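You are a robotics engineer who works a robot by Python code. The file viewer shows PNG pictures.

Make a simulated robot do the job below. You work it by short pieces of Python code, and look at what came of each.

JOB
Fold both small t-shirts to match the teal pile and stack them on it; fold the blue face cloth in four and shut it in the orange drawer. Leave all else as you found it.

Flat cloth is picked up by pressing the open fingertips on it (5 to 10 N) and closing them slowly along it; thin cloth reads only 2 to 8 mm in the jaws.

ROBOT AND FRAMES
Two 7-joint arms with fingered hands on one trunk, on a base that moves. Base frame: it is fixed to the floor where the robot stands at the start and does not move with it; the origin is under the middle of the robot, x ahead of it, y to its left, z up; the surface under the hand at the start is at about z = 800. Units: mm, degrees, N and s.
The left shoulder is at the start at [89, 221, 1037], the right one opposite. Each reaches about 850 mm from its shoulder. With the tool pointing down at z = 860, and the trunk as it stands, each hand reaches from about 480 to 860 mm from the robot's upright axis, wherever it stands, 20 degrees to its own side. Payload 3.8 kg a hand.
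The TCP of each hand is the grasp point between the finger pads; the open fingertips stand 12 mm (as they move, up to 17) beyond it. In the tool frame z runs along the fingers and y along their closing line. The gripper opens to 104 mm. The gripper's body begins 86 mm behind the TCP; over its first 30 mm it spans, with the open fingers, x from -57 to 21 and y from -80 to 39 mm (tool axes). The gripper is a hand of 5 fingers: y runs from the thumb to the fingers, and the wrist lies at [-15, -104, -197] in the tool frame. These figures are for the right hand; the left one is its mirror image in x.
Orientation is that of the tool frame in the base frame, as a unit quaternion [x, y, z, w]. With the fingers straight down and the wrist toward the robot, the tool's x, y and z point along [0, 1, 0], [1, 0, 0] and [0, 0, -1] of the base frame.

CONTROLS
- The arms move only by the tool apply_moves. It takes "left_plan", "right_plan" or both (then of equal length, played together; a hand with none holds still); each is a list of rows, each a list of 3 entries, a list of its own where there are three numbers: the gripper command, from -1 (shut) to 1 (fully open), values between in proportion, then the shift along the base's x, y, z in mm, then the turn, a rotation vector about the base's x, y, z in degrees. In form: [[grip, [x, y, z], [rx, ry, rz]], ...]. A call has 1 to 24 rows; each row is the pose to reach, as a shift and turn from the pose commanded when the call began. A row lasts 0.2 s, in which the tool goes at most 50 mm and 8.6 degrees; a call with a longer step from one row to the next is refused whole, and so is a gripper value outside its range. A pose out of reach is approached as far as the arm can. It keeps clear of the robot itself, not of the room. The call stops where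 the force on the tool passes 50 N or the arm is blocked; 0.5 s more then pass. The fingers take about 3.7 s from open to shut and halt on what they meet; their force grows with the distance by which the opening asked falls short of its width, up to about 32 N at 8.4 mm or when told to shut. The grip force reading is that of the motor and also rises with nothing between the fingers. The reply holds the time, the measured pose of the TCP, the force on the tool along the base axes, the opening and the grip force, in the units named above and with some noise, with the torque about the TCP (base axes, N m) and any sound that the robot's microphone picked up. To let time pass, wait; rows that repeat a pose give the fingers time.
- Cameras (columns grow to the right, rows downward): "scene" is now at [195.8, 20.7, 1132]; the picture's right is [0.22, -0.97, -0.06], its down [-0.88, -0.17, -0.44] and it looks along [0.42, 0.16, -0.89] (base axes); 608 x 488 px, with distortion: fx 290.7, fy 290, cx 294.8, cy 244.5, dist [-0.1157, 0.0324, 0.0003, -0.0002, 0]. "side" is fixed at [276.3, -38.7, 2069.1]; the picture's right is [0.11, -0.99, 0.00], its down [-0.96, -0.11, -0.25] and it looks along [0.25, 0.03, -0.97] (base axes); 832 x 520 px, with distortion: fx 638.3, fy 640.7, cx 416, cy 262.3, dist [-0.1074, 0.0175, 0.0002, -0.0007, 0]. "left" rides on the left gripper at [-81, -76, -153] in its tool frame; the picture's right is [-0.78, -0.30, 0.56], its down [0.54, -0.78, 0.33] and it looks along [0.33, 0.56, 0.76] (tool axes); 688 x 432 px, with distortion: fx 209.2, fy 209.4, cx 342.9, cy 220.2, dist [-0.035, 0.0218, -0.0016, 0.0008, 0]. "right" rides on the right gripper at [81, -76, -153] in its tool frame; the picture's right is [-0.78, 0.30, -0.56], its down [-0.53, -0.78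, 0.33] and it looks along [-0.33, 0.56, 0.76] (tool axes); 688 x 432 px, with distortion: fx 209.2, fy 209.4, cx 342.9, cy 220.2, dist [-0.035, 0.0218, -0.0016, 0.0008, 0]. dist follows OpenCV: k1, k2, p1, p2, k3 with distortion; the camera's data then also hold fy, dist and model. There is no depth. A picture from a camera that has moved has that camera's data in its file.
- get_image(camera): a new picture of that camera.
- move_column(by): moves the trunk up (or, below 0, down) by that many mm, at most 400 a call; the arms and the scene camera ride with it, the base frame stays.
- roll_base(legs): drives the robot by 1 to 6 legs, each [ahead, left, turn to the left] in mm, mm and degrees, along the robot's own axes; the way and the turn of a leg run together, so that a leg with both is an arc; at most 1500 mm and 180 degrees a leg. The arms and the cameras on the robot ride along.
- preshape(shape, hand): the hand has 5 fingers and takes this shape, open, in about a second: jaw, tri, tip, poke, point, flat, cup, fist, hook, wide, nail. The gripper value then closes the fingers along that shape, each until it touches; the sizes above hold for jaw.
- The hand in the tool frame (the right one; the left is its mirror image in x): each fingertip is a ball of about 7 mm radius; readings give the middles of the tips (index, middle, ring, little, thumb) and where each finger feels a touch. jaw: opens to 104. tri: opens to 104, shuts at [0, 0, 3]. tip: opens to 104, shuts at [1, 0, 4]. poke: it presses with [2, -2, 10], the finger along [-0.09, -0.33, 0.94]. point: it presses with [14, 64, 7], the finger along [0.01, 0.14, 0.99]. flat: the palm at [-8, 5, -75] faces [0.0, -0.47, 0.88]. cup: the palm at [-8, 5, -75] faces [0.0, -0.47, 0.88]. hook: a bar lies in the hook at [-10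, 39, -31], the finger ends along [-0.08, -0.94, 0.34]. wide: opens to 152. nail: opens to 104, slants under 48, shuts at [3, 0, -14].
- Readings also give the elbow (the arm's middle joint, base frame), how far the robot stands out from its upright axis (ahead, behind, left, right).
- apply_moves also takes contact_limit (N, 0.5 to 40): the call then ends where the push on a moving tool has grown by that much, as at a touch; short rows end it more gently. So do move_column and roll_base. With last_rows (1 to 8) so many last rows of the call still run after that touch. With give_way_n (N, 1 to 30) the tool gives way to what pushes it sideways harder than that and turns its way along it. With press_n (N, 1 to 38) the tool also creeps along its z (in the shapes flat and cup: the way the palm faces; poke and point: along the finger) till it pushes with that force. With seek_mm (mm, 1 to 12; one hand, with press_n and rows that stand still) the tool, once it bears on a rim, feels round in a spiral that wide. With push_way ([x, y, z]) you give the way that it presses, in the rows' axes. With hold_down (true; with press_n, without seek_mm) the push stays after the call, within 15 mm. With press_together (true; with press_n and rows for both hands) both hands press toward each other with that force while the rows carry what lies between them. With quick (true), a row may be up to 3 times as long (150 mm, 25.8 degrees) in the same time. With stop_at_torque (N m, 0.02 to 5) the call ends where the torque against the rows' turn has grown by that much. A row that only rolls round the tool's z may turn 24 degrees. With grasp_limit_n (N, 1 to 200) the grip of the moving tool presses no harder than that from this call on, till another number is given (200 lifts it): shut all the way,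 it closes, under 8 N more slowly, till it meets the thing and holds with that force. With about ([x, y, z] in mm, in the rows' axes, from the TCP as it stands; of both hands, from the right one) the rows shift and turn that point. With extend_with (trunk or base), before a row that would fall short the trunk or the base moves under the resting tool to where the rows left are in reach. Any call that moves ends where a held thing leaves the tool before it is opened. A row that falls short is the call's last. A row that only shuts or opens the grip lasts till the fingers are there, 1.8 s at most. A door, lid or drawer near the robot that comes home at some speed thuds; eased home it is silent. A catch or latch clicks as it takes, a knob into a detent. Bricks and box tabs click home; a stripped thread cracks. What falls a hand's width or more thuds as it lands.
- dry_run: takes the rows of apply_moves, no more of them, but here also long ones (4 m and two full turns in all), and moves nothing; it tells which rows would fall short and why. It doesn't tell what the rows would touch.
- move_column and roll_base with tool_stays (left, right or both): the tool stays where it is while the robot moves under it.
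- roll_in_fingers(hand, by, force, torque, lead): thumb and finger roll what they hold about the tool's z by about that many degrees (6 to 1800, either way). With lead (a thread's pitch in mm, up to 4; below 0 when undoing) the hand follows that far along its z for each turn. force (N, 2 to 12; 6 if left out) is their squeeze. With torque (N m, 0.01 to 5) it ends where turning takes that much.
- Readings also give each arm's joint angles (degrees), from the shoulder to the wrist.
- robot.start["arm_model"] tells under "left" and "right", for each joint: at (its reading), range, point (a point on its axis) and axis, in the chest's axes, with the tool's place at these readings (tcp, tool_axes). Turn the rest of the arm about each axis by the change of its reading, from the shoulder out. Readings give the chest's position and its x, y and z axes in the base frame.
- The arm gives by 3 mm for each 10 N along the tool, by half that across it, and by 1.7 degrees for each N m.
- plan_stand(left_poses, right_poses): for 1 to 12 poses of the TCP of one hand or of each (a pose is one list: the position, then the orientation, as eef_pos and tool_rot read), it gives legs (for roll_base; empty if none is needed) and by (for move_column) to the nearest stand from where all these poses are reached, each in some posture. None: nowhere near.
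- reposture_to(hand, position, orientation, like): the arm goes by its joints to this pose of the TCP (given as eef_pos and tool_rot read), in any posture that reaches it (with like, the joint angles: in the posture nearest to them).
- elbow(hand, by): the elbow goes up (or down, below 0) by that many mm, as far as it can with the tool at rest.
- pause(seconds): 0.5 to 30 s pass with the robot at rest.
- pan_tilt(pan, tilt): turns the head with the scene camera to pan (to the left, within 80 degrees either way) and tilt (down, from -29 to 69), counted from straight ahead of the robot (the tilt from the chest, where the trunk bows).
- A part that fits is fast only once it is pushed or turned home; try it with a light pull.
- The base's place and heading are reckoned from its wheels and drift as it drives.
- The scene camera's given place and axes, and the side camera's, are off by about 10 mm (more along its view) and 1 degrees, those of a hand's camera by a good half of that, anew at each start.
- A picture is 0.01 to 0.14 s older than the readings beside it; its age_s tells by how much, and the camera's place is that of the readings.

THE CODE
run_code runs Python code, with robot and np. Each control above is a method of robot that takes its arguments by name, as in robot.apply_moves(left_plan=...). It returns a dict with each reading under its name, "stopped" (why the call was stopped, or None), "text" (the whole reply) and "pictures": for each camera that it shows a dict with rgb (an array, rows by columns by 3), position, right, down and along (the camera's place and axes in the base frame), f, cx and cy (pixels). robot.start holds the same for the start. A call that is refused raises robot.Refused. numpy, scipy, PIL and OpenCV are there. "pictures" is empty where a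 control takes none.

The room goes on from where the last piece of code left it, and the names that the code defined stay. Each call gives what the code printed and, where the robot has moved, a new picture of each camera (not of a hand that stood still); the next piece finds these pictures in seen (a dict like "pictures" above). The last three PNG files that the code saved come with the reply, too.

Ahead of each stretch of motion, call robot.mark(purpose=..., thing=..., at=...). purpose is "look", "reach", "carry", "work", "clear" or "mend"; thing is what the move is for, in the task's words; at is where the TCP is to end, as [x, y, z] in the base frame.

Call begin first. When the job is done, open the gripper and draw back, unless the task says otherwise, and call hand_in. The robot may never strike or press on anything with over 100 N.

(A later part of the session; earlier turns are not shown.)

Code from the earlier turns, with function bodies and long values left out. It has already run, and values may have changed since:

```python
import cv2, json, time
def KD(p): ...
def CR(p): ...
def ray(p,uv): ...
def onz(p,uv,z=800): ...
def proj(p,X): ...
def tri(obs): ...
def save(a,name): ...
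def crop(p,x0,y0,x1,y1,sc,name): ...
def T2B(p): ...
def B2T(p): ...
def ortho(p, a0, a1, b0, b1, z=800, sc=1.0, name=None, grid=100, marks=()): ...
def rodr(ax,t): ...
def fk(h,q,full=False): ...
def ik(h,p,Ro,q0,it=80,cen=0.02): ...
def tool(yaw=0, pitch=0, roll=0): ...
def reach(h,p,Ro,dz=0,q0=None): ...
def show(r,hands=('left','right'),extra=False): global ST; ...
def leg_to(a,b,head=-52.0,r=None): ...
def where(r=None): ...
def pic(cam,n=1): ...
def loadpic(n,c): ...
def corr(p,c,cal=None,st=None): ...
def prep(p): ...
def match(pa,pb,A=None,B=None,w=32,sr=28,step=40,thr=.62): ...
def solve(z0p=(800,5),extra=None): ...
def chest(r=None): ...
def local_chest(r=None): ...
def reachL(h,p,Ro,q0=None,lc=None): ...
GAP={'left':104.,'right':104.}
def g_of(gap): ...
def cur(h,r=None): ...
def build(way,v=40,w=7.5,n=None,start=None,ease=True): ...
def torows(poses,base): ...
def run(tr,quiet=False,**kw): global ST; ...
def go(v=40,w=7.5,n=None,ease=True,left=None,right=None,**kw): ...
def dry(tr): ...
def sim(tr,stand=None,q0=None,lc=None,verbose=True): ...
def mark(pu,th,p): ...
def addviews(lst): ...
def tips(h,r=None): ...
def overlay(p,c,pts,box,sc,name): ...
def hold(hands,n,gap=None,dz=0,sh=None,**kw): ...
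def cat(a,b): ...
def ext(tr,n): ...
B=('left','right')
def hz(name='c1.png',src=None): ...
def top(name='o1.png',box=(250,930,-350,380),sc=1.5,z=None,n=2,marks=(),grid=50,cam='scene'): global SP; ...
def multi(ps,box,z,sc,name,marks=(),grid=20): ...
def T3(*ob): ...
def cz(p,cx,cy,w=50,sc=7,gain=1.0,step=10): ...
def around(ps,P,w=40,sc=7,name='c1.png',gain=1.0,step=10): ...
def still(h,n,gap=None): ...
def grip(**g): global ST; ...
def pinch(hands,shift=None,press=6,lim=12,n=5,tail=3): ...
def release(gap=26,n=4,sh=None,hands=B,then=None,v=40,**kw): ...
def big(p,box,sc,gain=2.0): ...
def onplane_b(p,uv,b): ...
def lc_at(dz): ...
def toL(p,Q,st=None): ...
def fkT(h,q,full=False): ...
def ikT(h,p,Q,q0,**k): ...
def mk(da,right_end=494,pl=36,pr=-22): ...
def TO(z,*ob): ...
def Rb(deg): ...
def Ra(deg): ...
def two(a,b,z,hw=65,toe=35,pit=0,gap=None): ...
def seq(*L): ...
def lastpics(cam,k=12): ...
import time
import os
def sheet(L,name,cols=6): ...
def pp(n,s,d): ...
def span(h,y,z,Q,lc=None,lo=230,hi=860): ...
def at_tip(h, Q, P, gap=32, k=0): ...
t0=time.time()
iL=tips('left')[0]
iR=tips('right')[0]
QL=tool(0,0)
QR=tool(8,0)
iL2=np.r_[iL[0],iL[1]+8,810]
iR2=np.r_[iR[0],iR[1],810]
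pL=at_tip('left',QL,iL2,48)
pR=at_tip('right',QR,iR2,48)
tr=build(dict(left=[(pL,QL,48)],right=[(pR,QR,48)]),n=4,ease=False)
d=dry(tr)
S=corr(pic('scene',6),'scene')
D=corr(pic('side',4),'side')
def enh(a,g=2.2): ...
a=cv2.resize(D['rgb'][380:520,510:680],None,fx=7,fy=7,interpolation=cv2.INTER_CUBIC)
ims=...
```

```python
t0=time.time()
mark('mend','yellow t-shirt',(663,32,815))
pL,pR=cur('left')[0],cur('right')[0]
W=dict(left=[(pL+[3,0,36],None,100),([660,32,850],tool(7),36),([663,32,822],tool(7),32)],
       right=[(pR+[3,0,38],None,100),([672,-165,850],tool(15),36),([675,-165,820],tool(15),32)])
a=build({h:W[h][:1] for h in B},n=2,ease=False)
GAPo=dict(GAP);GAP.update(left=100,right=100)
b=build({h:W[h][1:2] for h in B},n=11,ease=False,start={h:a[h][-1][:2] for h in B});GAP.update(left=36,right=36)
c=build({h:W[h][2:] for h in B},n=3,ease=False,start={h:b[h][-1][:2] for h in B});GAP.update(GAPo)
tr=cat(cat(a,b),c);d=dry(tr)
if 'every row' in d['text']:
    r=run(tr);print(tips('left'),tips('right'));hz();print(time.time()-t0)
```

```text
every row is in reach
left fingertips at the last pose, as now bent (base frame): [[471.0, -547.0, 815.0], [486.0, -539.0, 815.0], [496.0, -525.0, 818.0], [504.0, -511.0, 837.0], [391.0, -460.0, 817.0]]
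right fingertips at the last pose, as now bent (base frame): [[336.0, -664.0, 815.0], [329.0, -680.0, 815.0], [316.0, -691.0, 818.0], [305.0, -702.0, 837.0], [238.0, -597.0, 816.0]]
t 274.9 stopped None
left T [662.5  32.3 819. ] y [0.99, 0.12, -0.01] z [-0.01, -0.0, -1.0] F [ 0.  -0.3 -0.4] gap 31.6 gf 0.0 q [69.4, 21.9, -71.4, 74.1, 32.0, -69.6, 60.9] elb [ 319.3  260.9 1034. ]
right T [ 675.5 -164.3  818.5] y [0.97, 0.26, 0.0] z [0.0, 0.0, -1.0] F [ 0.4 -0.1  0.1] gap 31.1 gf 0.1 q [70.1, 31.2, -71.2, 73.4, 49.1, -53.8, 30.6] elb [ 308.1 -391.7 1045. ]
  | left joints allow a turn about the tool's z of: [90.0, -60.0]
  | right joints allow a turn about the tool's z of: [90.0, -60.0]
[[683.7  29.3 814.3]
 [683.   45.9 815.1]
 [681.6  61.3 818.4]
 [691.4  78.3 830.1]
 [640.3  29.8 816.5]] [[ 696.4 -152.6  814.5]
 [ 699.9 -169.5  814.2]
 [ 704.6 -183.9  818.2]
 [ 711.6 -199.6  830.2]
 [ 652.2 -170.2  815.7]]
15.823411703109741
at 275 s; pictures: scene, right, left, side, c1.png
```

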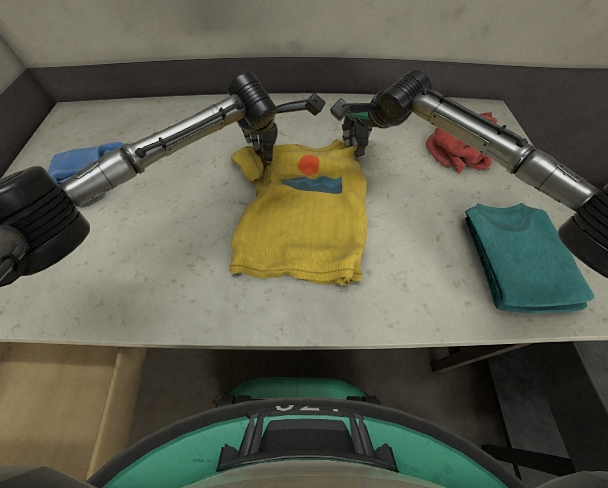

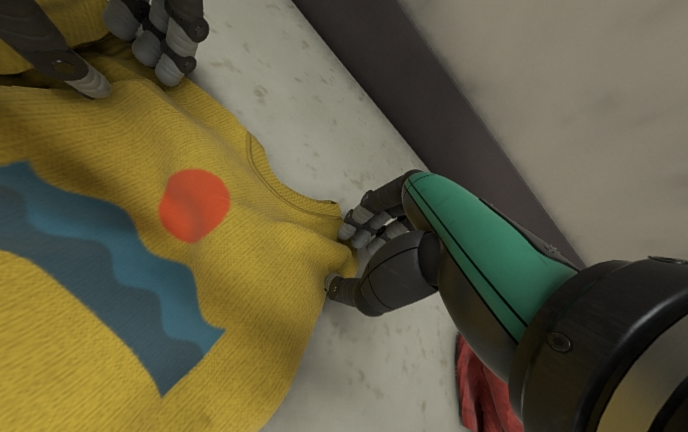

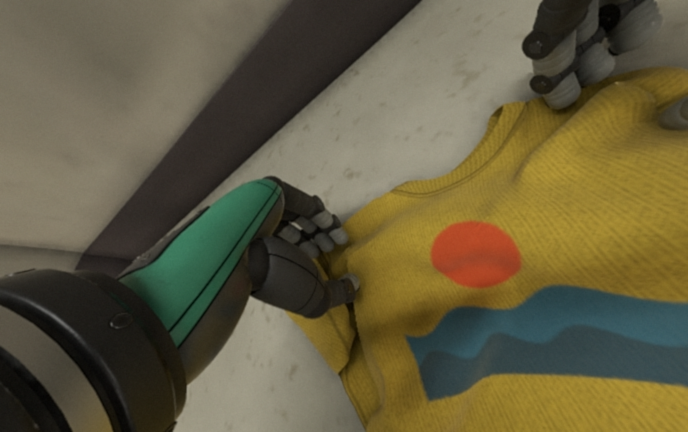

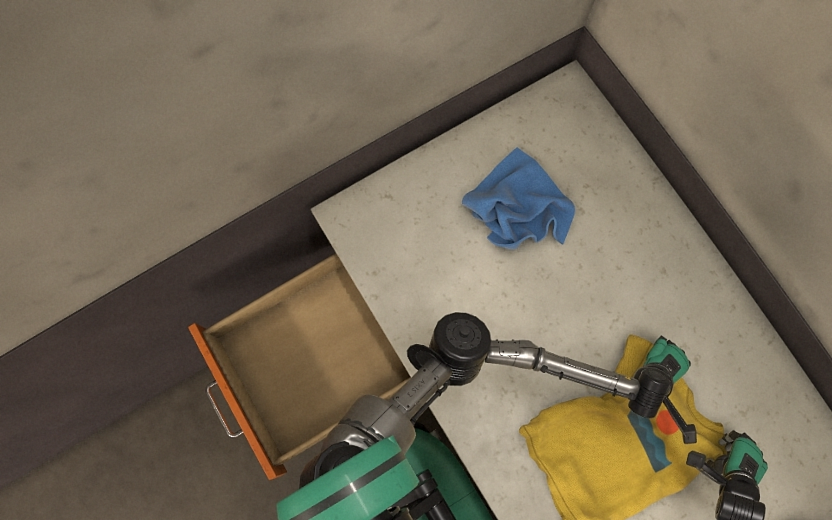

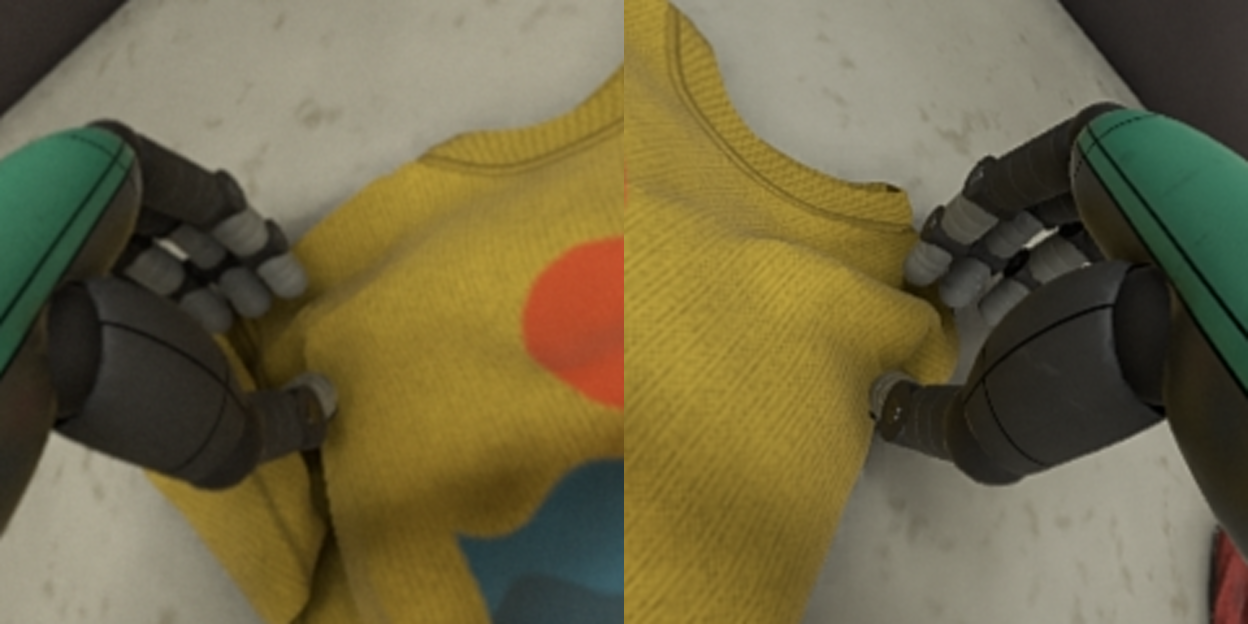

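```python
t0=time.time()
r=pinch(B,shift={'left':-6,'right':-6},press=6,lim=14)
if min(r['left_finger_gap'],r['right_finger_gap'])>2:
    mark('mend','yellow t-shirt',(640,-35,1235))
    W=dict(left=[([650,36,880],tool(3)),([630,52,1060],tool(-10,8)),([640,66,1235],tool(-15,20))],
           right=[([660,-164,880],tool(15)),([630,-150,1060],tool(15,8)),([640,-138,1235],tool(15,20))])
    tr=build(W,v=35);d=dry(tr)
    if 'every row' in d['text']: r=run(tr)
print(time.time()-t0)
```

```text
pressed [('left', array([662.6,  31.8, 814.1]), 6.8), ('right', array([ 674.6, -164.4,  811.7]), 6.9)]
t 278.3 stopped None
left T [656.9  32.1 812.9] y [0.99, 0.12, -0.0] z [-0.0, -0.0, -1.0] F [1.6 1.1 6.9] gap 10.1 gf 13.9 q [68.3, 22.3, -71.5, 75.1, 30.7, -69.2, 61.9] elb [ 316.   263.1 1029.1]
right T [ 669.6 -164.9  809.9] y [0.97, 0.26, 0.0] z [0.0, -0.0, -1.0] F [1.3 0.9 6.6] gap 10.9 gf 14.2 q [68.9, 31.6, -71.3, 74.2, 47.9, -53.1, 31.3] elb [ 304.1 -393.5 1040.9]
  | left_mean force: [1.39, -1.0, 6.04]
  | right_mean force: [1.52, -0.66, 6.37]
  | left joints allow a turn about the tool's z of: [90.0, -60.0]
  | right joints allow a turn about the tool's z of: [90.0, -60.0]
every row is in reach
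left fingertips at the last pose, as now bent (base frame): [[445.0, -476.0, 1231.0], [460.0, -469.0, 1230.0], [474.0, -460.0, 1233.0], [486.0, -452.0, 1245.0], [442.0, -461.0, 1228.0]]
right fingertips at the last pose, as now bent (base frame): [[296.0, -592.0, 1231.0], [286.0, -605.0, 1231.0], [273.0, -615.0, 1233.0], [262.0, -626.0, 1245.0], [280.0, -585.0, 1228.0]]
t 282.4 stopped None
left T [ 640.5   65.8 1229.5] y [0.91, -0.24, 0.34] z [0.33, -0.09, -0.94] F [-0.5 -0.1 -0.9] gap 2.2 gf 13.9 q [96.7, 33.8, -50.7, 91.3, 55.8, -82.0, 31.7] elb [ 321.   321.5 1173.9]
right T [ 639.4 -139.1 1229.9] y [0.91, 0.24, 0.34] z [0.32, 0.09, -0.94] F [-0.2  0.7 -0.1] gap 3.1 gf 13.7 q [99.9, 34.1, -55.2, 91.2, 57.4, -80.7, 34.8] elb [ 322.4 -407.8 1186. ]
  | left joints allow a turn about the tool's z of: [90.0, -120.0]
  | right joints allow a turn about the tool's z of: [120.0, -100.0]
64.88325715065002
at 283 s; pictures: scene, right, left, side
```

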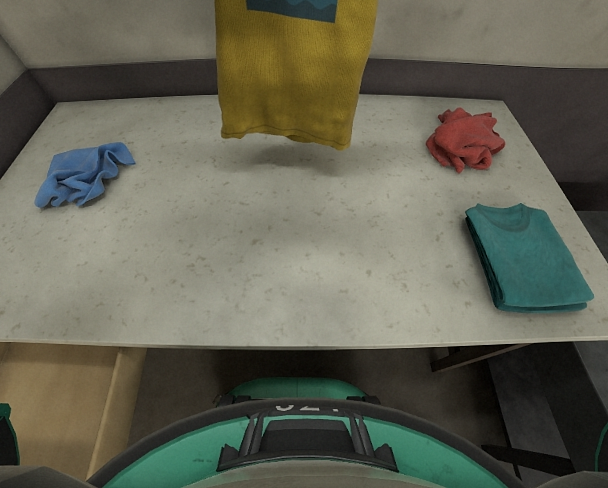

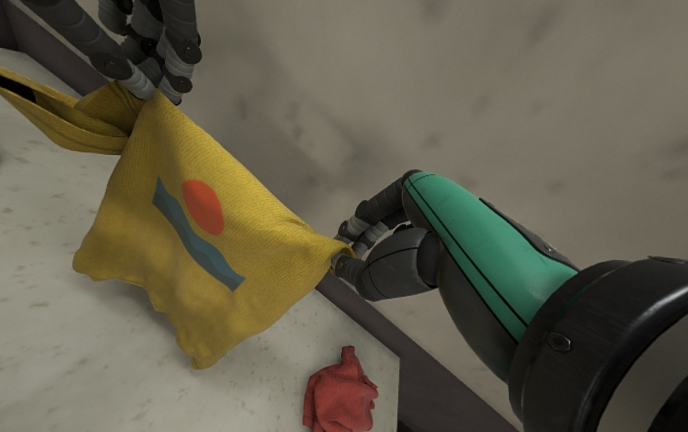

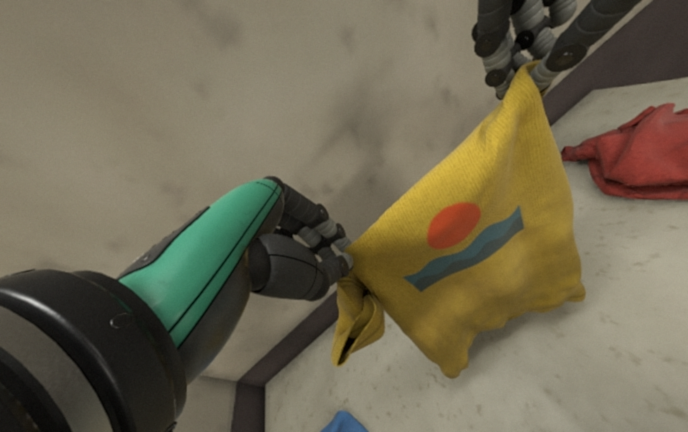

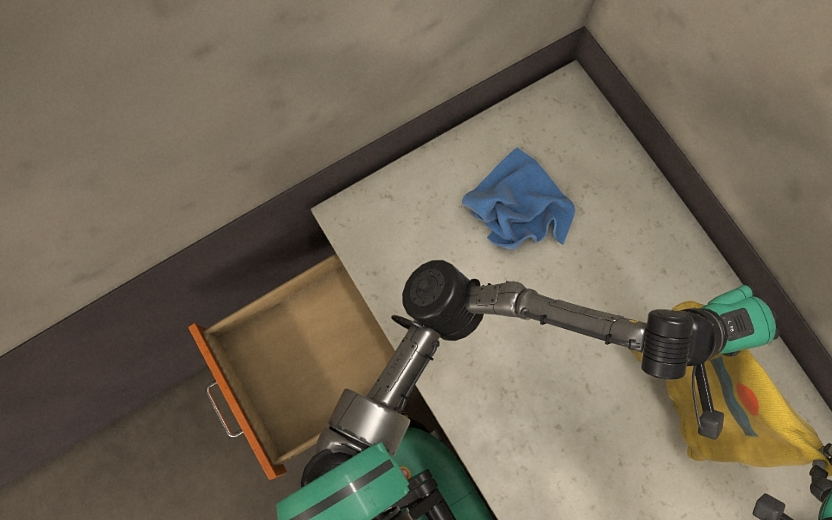

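```python
S,L,Rr,D=[corr(pic(c,1),c) for c in ('scene','left','right','side')]
save(np.hstack([cv2.resize(L['rgb'][50:400,310:600],None,fx=2.6,fy=2.6,interpolation=cv2.INTER_CUBIC),cv2.resize(Rr['rgb'][50:400,0:370],None,fx=2.6,fy=2.6,interpolation=cv2.INTER_CUBIC)]),'c1.png')
save(cv2.resize(S['rgb'][0:180,190:400],None,fx=5,fy=5,interpolation=cv2.INTER_CUBIC),'c2.png')
print(T3((S,(222,136)),(L,(452,377)),(Rr,(74,268))))
print(T3((S,(349,148)),(L,(584,298)),(Rr,(197,368))))
print(T3((L,(336,365)),(Rr,(0,67))))
```

```text
(array([614.2, 106.1, 902.6]), [4.5, 2.6, 2.2])
(array([ 603.2, -130.4,  884.3]), [8.2, 2.8, 5.6])
(array([ 613.7,  141.9, 1162.8]), [6.7, 6.7])
at 284 s; pictures: c1.png, c2.png
```

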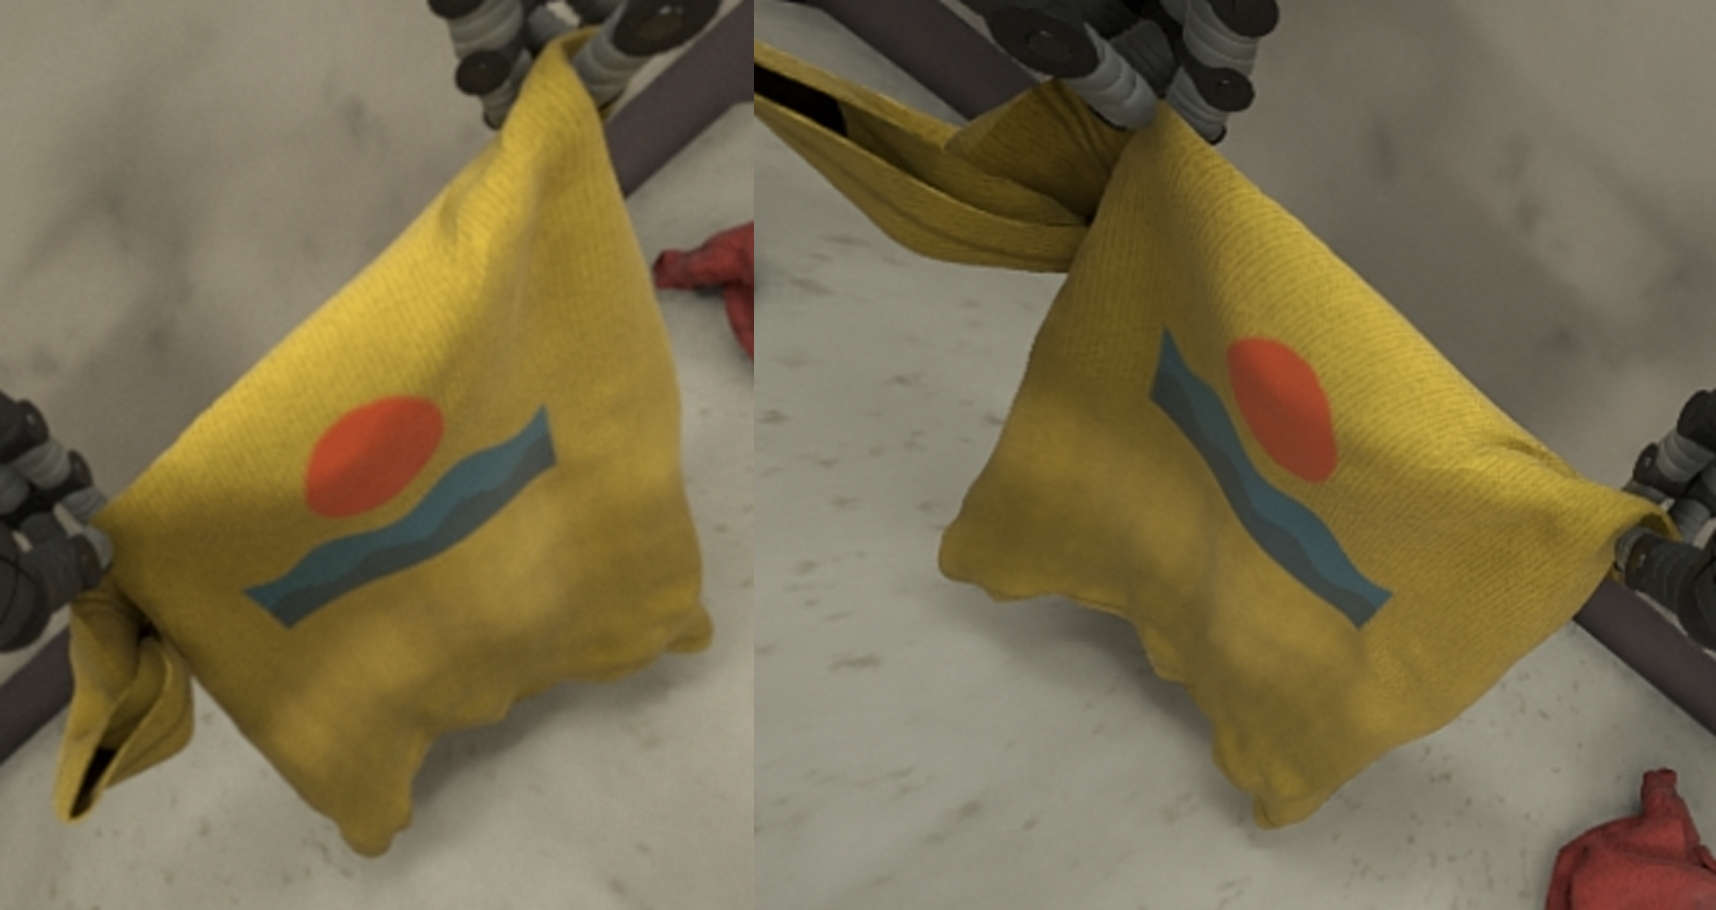

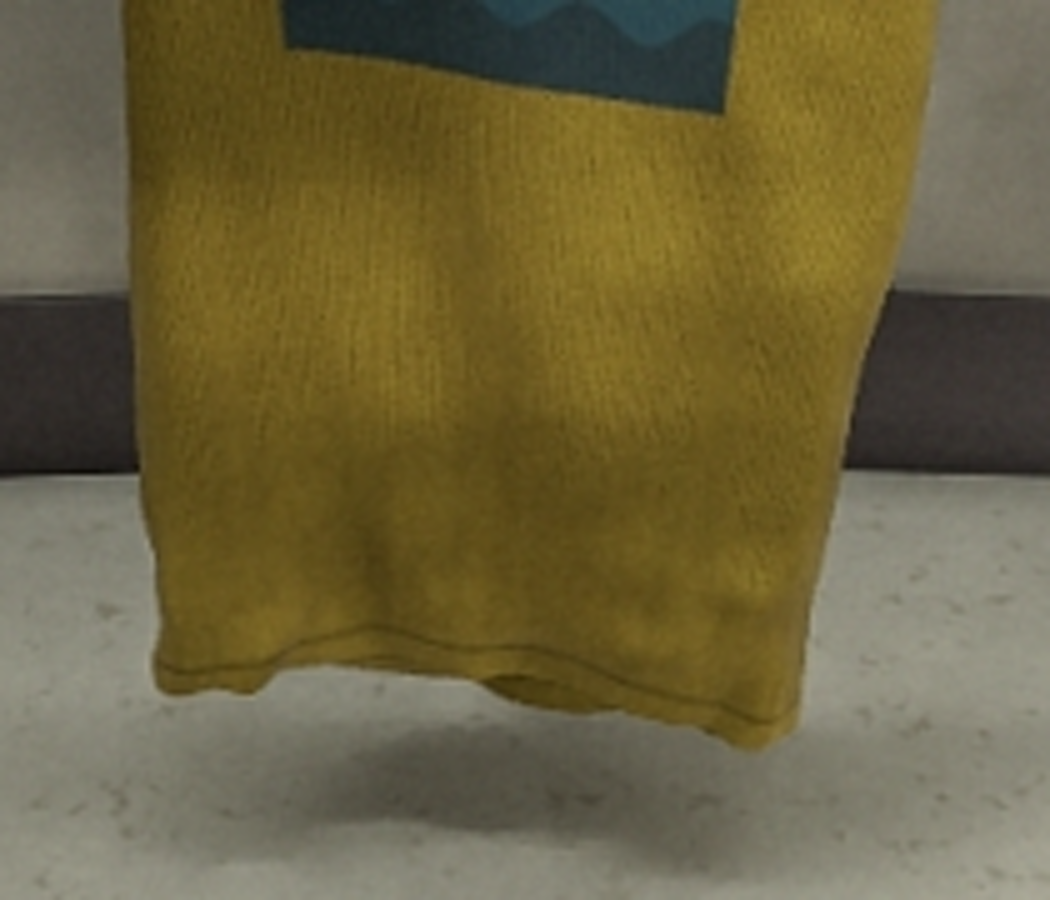

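```python
t0=time.time()
def tw(a,z,pit,bl=86,br=-119,yl=-25,yr=20,g=None): return dict(left=([a,bl,z],Rb(pit)@tool(yl),g),right=([a,br,z],Rb(pit)@tool(yr),g))
W=seq(tw(725,1195,30,76,-129,-20,18),tw(705,1135,30),tw(545,990,20),tw(410,870,5),tw(358,822,-3))
tr=build(W,v=34);d=dry(tr);sim(tr);print(len(tr['left']))
if 'every row' in d['text']:
    mark('mend','yellow t-shirt',(358,-16,822));r=run(tr);print(time.time()-t0)
    D=corr(pic('side',1),'side');S=corr(pic('scene',2),'scene')
    multi([S,D],(260,780,-230,220),808,1.8,'o1.png',grid=50)
```

```text
every row is in reach
left fingertips at the last pose, as now bent (base frame): [[284.0, -240.0, 817.0], [299.0, -231.0, 819.0], [315.0, -225.0, 822.0], [330.0, -225.0, 833.0], [285.0, -225.0, 821.0]]
right fingertips at the last pose, as now bent (base frame): [[138.0, -354.0, 817.0], [127.0, -369.0, 818.0], [114.0, -379.0, 822.0], [107.0, -394.0, 833.0], [122.0, -350.0, 821.0]]
left bad [] of 22 elbow min 1067 margin 1 q [ 45.  70. -70. 143.  30. -62.  54.]
right bad [] of 22 elbow min 1030 margin 3 q [ 52.  56. -78. 141.  24. -76.  66.]
22
t 288.5 stopped None
left T [357.6  85.7 823.2] y [0.9, -0.42, -0.05] z [-0.05, 0.0, -1.0] F [-0.2 -0.5  0.6] gap 2.2 gf 13.4 q [45.3, 70.5, -69.6, 143.4, 30.5, -62.2, 53.9] elb [ 150.   443.7 1065.9]
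right T [ 356.9 -119.5  822.4] y [0.94, 0.34, -0.05] z [-0.06, 0.0, -1.0] F [0.6 0.1 0.6] gap 3.1 gf 14.1 q [54.8, 56.3, -80.5, 141.2, 24.5, -75.5, 66.9] elb [ 209.2 -490.9 1035. ]
  | left joints allow a turn about the tool's z of: [230.0, 0.0]
  | right joints allow a turn about the tool's z of: [90.0, -240.0]
67.60856342315674
at 289 s; pictures: scene, right, left, side, o1.png
```

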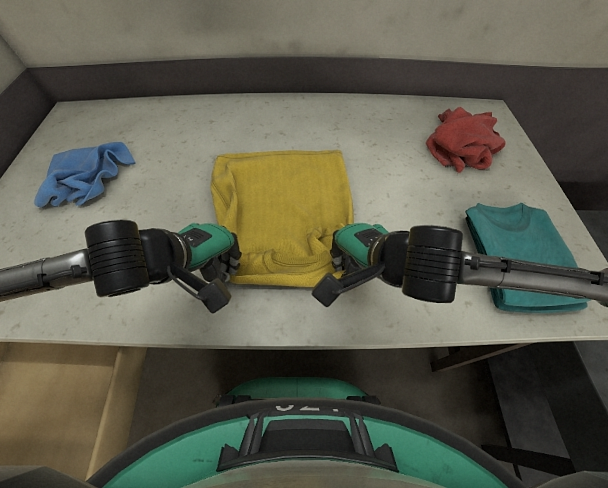

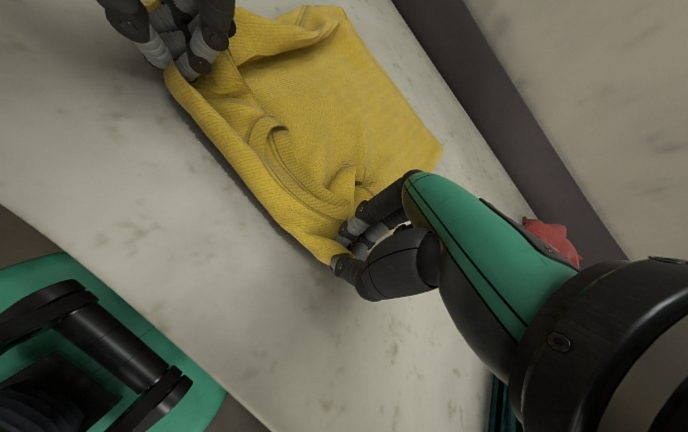

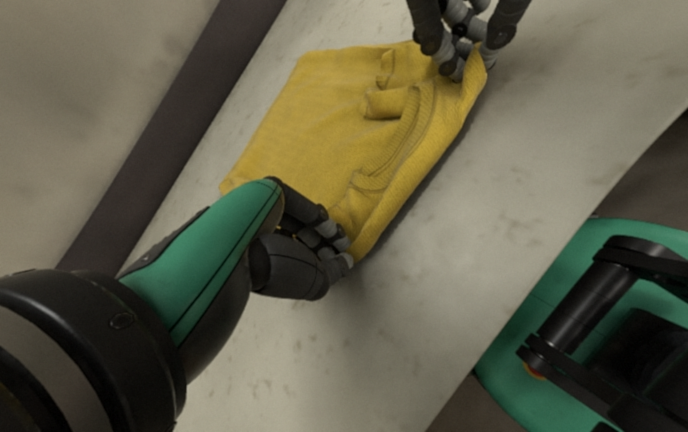

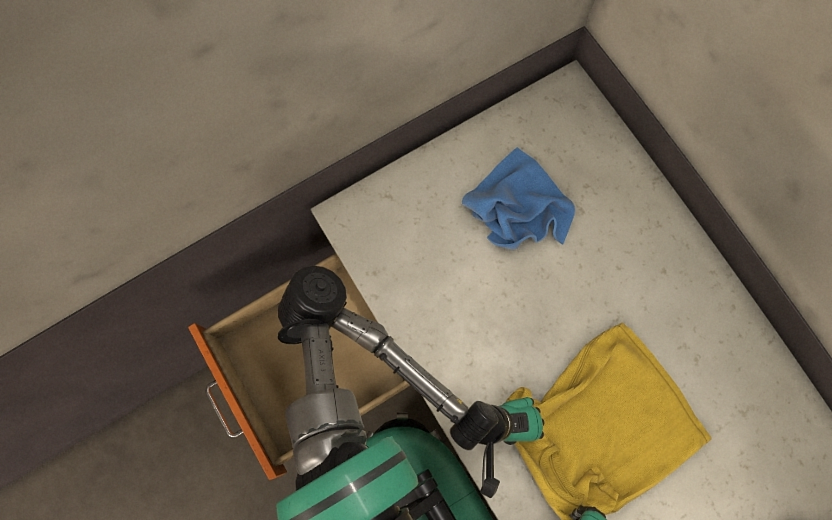

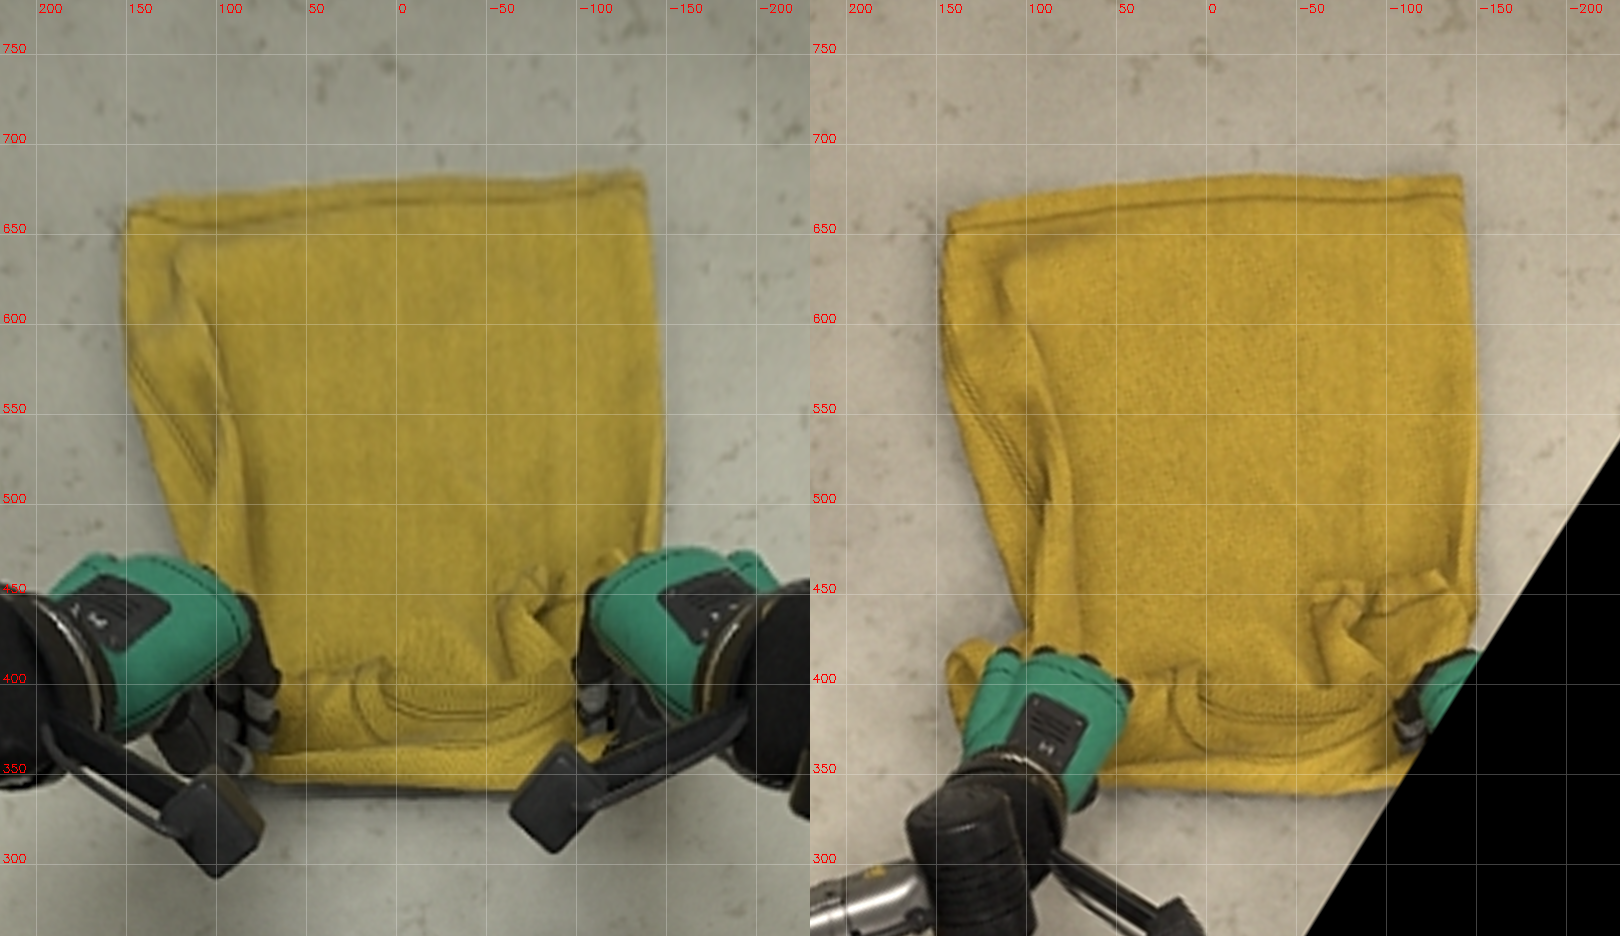

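```python
t0=time.time()
mark('mend','yellow t-shirt',(400,170,900))
then=dict(left=[([360,90,865],tool(-25,-3),32),([395,185,905],tool(-50,-3),32)],right=[([359,-122,865],tool(20,-3),32),([400,-205,905],tool(50,-3),32)])
r=release(gap=32,n=4,then=then,v=36);print(time.time()-t0)
D=corr(pic('side',1),'side');S=corr(pic('scene',2),'scene')
multi([S,D],(260,720,-200,220),808,2,'o1.png',grid=50)
```

```text
t 291.5 stopped None
left T [358.7  86.2 827.9] y [0.9, -0.42, -0.05] z [-0.05, 0.0, -1.0] F [-0.8 -0.2  0.1] gap 33.3 gf 0.0 q [45.9, 70.6, -69.1, 143.7, 31.7, -62.7, 53.6] elb [ 150.7  443.  1068.1]
right T [ 357.6 -119.7  843.8] y [0.94, 0.35, -0.05] z [-0.05, -0.01, -1.0] F [ 0.5  0.1 -0.3] gap 33.0 gf 0.1 q [56.7, 56.4, -78.4, 143.3, 27.7, -78.2, 65.9] elb [ 213.5 -491.6 1041. ]
  | left hand out of reach, approached as far as the arm can: row 5 (row 5: joint 4 at its end (1 is at the shoulder); short by 15.0 mm and 0.0 degrees)
  | left joints allow a turn about the tool's z of: [230.0, 0.0]
  | right joints allow a turn about the tool's z of: [40.0, -240.0]
26.597338676452637
at 292 s; pictures: scene, right, left, side, o1.png
```

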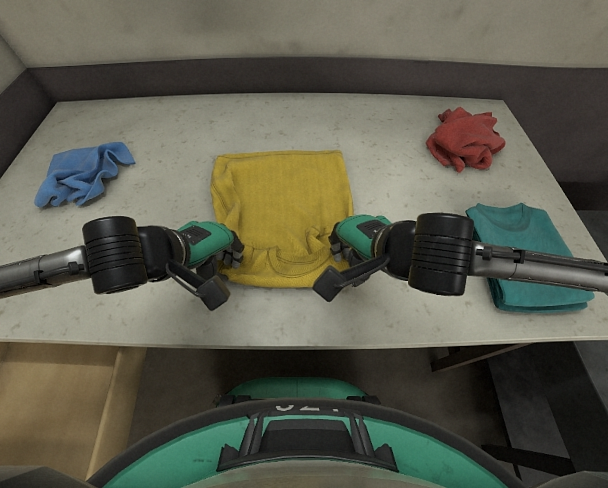

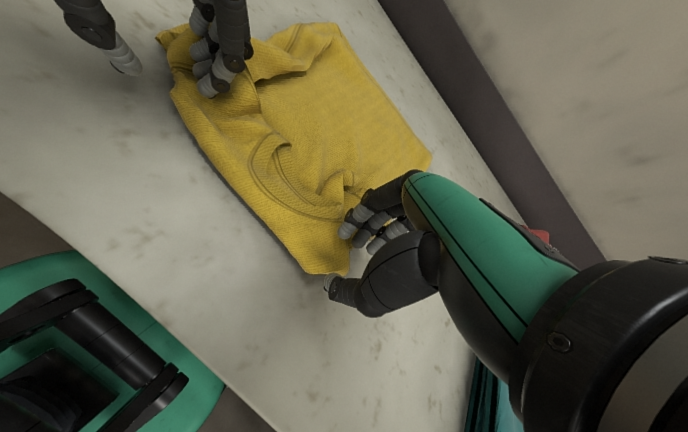

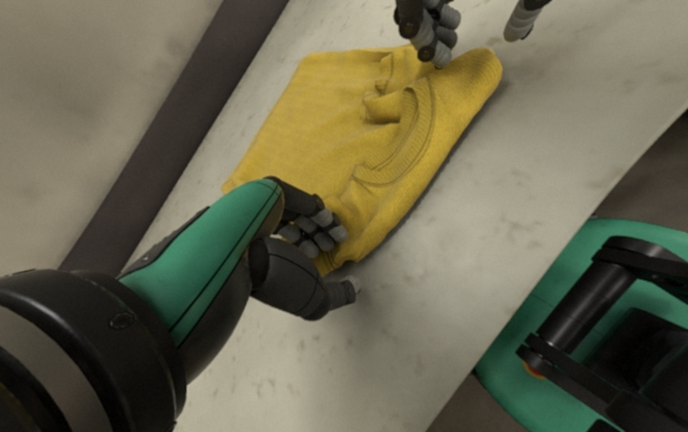

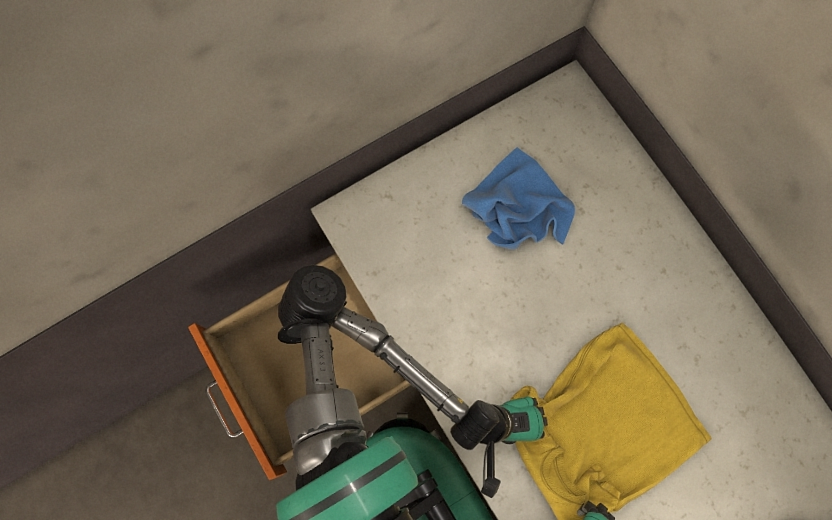

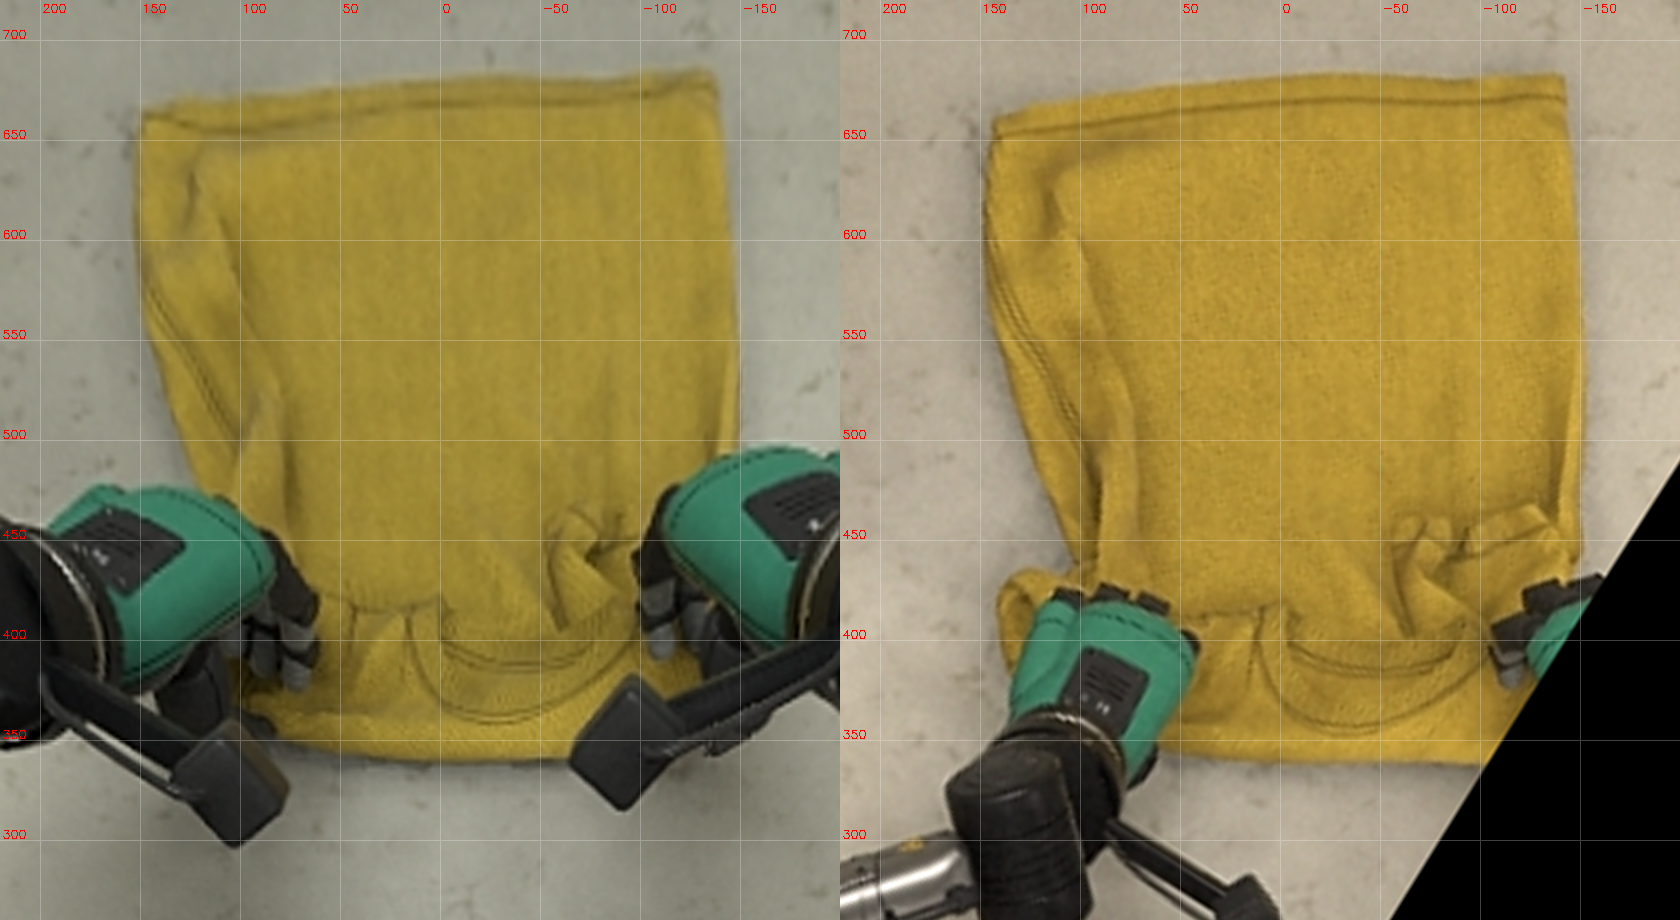

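```python
import io,contextlib
def ok(tr):
    with contextlib.redirect_stdout(io.StringIO()): d=dry(tr)
    if 'every row' not in d['text']: print(d['text']);return False
    return True
def mv(W,v=36,n=None,w=7.5,ease=True,**kw):
    tr=build(W,v=v,n=n,w=w,ease=ease)
    if ok(tr): return run(tr,**kw)
def two_views(box,z=808,sc=2,marks=(),name='o1.png'):
    global S,D
    D=corr(pic('side',1),'side');S=corr(pic('scene',2),'scene');multi([S,D],box,z,sc,name,grid=50,marks=marks)
t0=time.time()
r=mv(dict(left=[([364,90,868],Rb(-14)@tool(-32),32),([400,200,905],Rb(-8)@tool(-55),32)],right=[([364,-124,872],Rb(-8)@tool(28),32),([410,-215,905],Rb(-5)@tool(55),32)]))
print(time.time()-t0);two_views((260,720,-200,220))
```

```text
t 293.6 stopped None
left T [399.7 200.2 905.9] y [0.57, -0.82, -0.08] z [-0.14, 0.0, -0.99] F [-1.5 -0.5  0.1] gap 33.3 gf 0.1 q [55.1, 88.0, -56.2, 125.7, 101.4, -55.3, -21.7] elb [ 102.   468.6 1145.9]
right T [ 410.8 -215.5  905.1] y [0.57, 0.82, -0.05] z [-0.09, -0.0, -1.0] F [ 0.5  0.3 -0.8] gap 33.3 gf 0.1 q [64.5, 77.7, -65.1, 129.5, 87.1, -54.8, -5.3] elb [ 149.6 -544.4 1120. ]
  | left joints allow a turn about the tool's z of: [170.0, -160.0]
  | right joints allow a turn about the tool's z of: [150.0, -180.0]
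6.938914060592651
at 294 s; pictures: scene, right, left, side, o1.png
```

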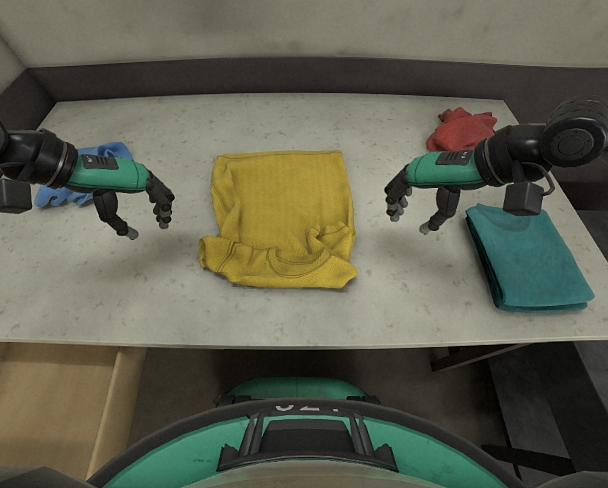

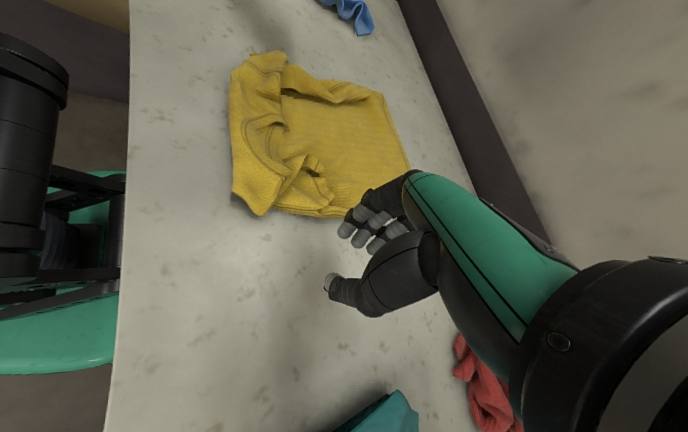

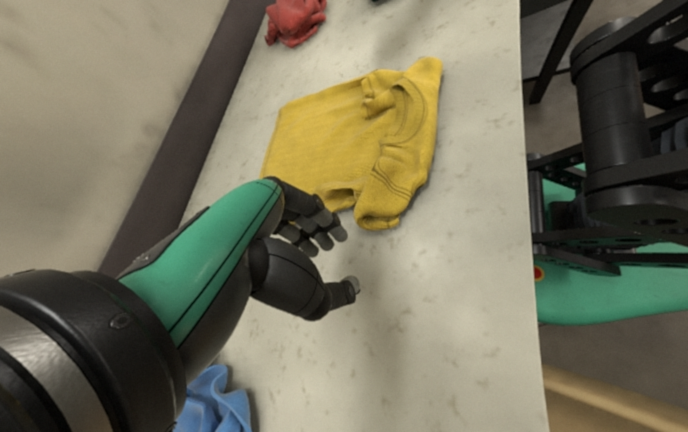

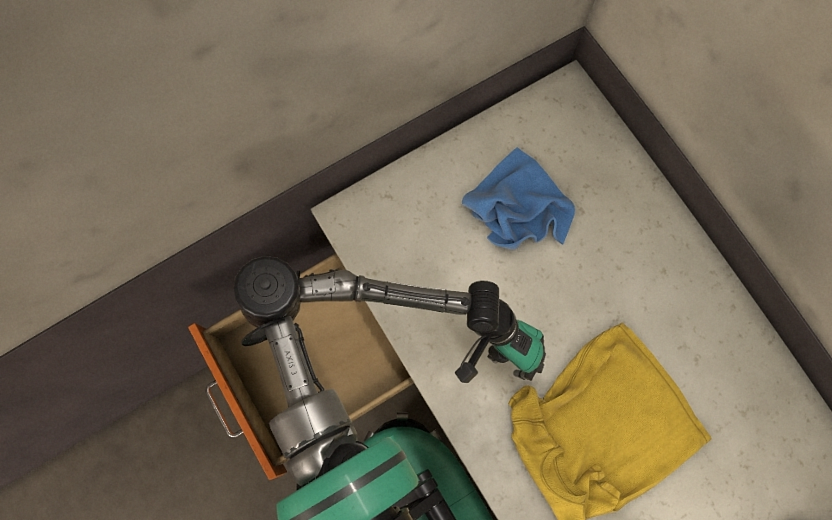

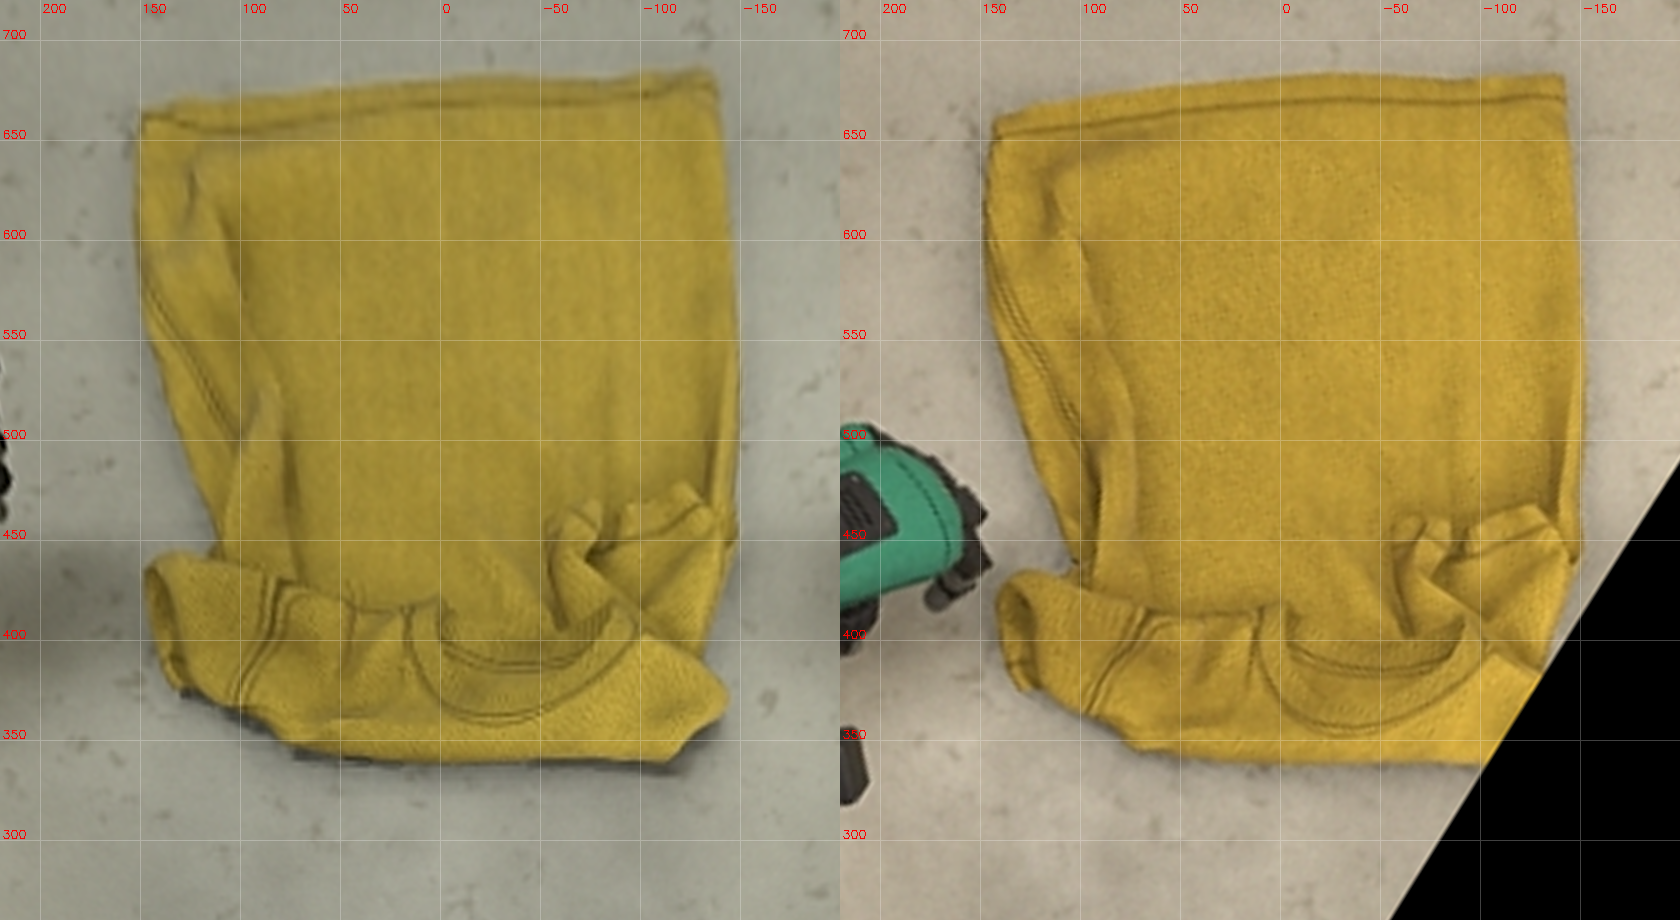

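```python
L=corr(pic('left',3),'left');Rr=corr(pic('right',3),'right')
def zz(p,x0,x1,y0,y1,sc,g=1.15): return np.clip(cv2.resize(p['rgb'][y0:y1,x0:x1],None,fx=sc,fy=sc,interpolation=cv2.INTER_CUBIC)*g,0,255).astype(np.uint8)
save(zz(L,270,460,45,245,5.5),'c1.png');save(zz(Rr,210,400,35,235,5.5),'c2.png');save(zz(S,185,375,195,300,7),'c3.png')
```

```text
at 294 s; pictures: c1.png, c2.png, c3.png
```

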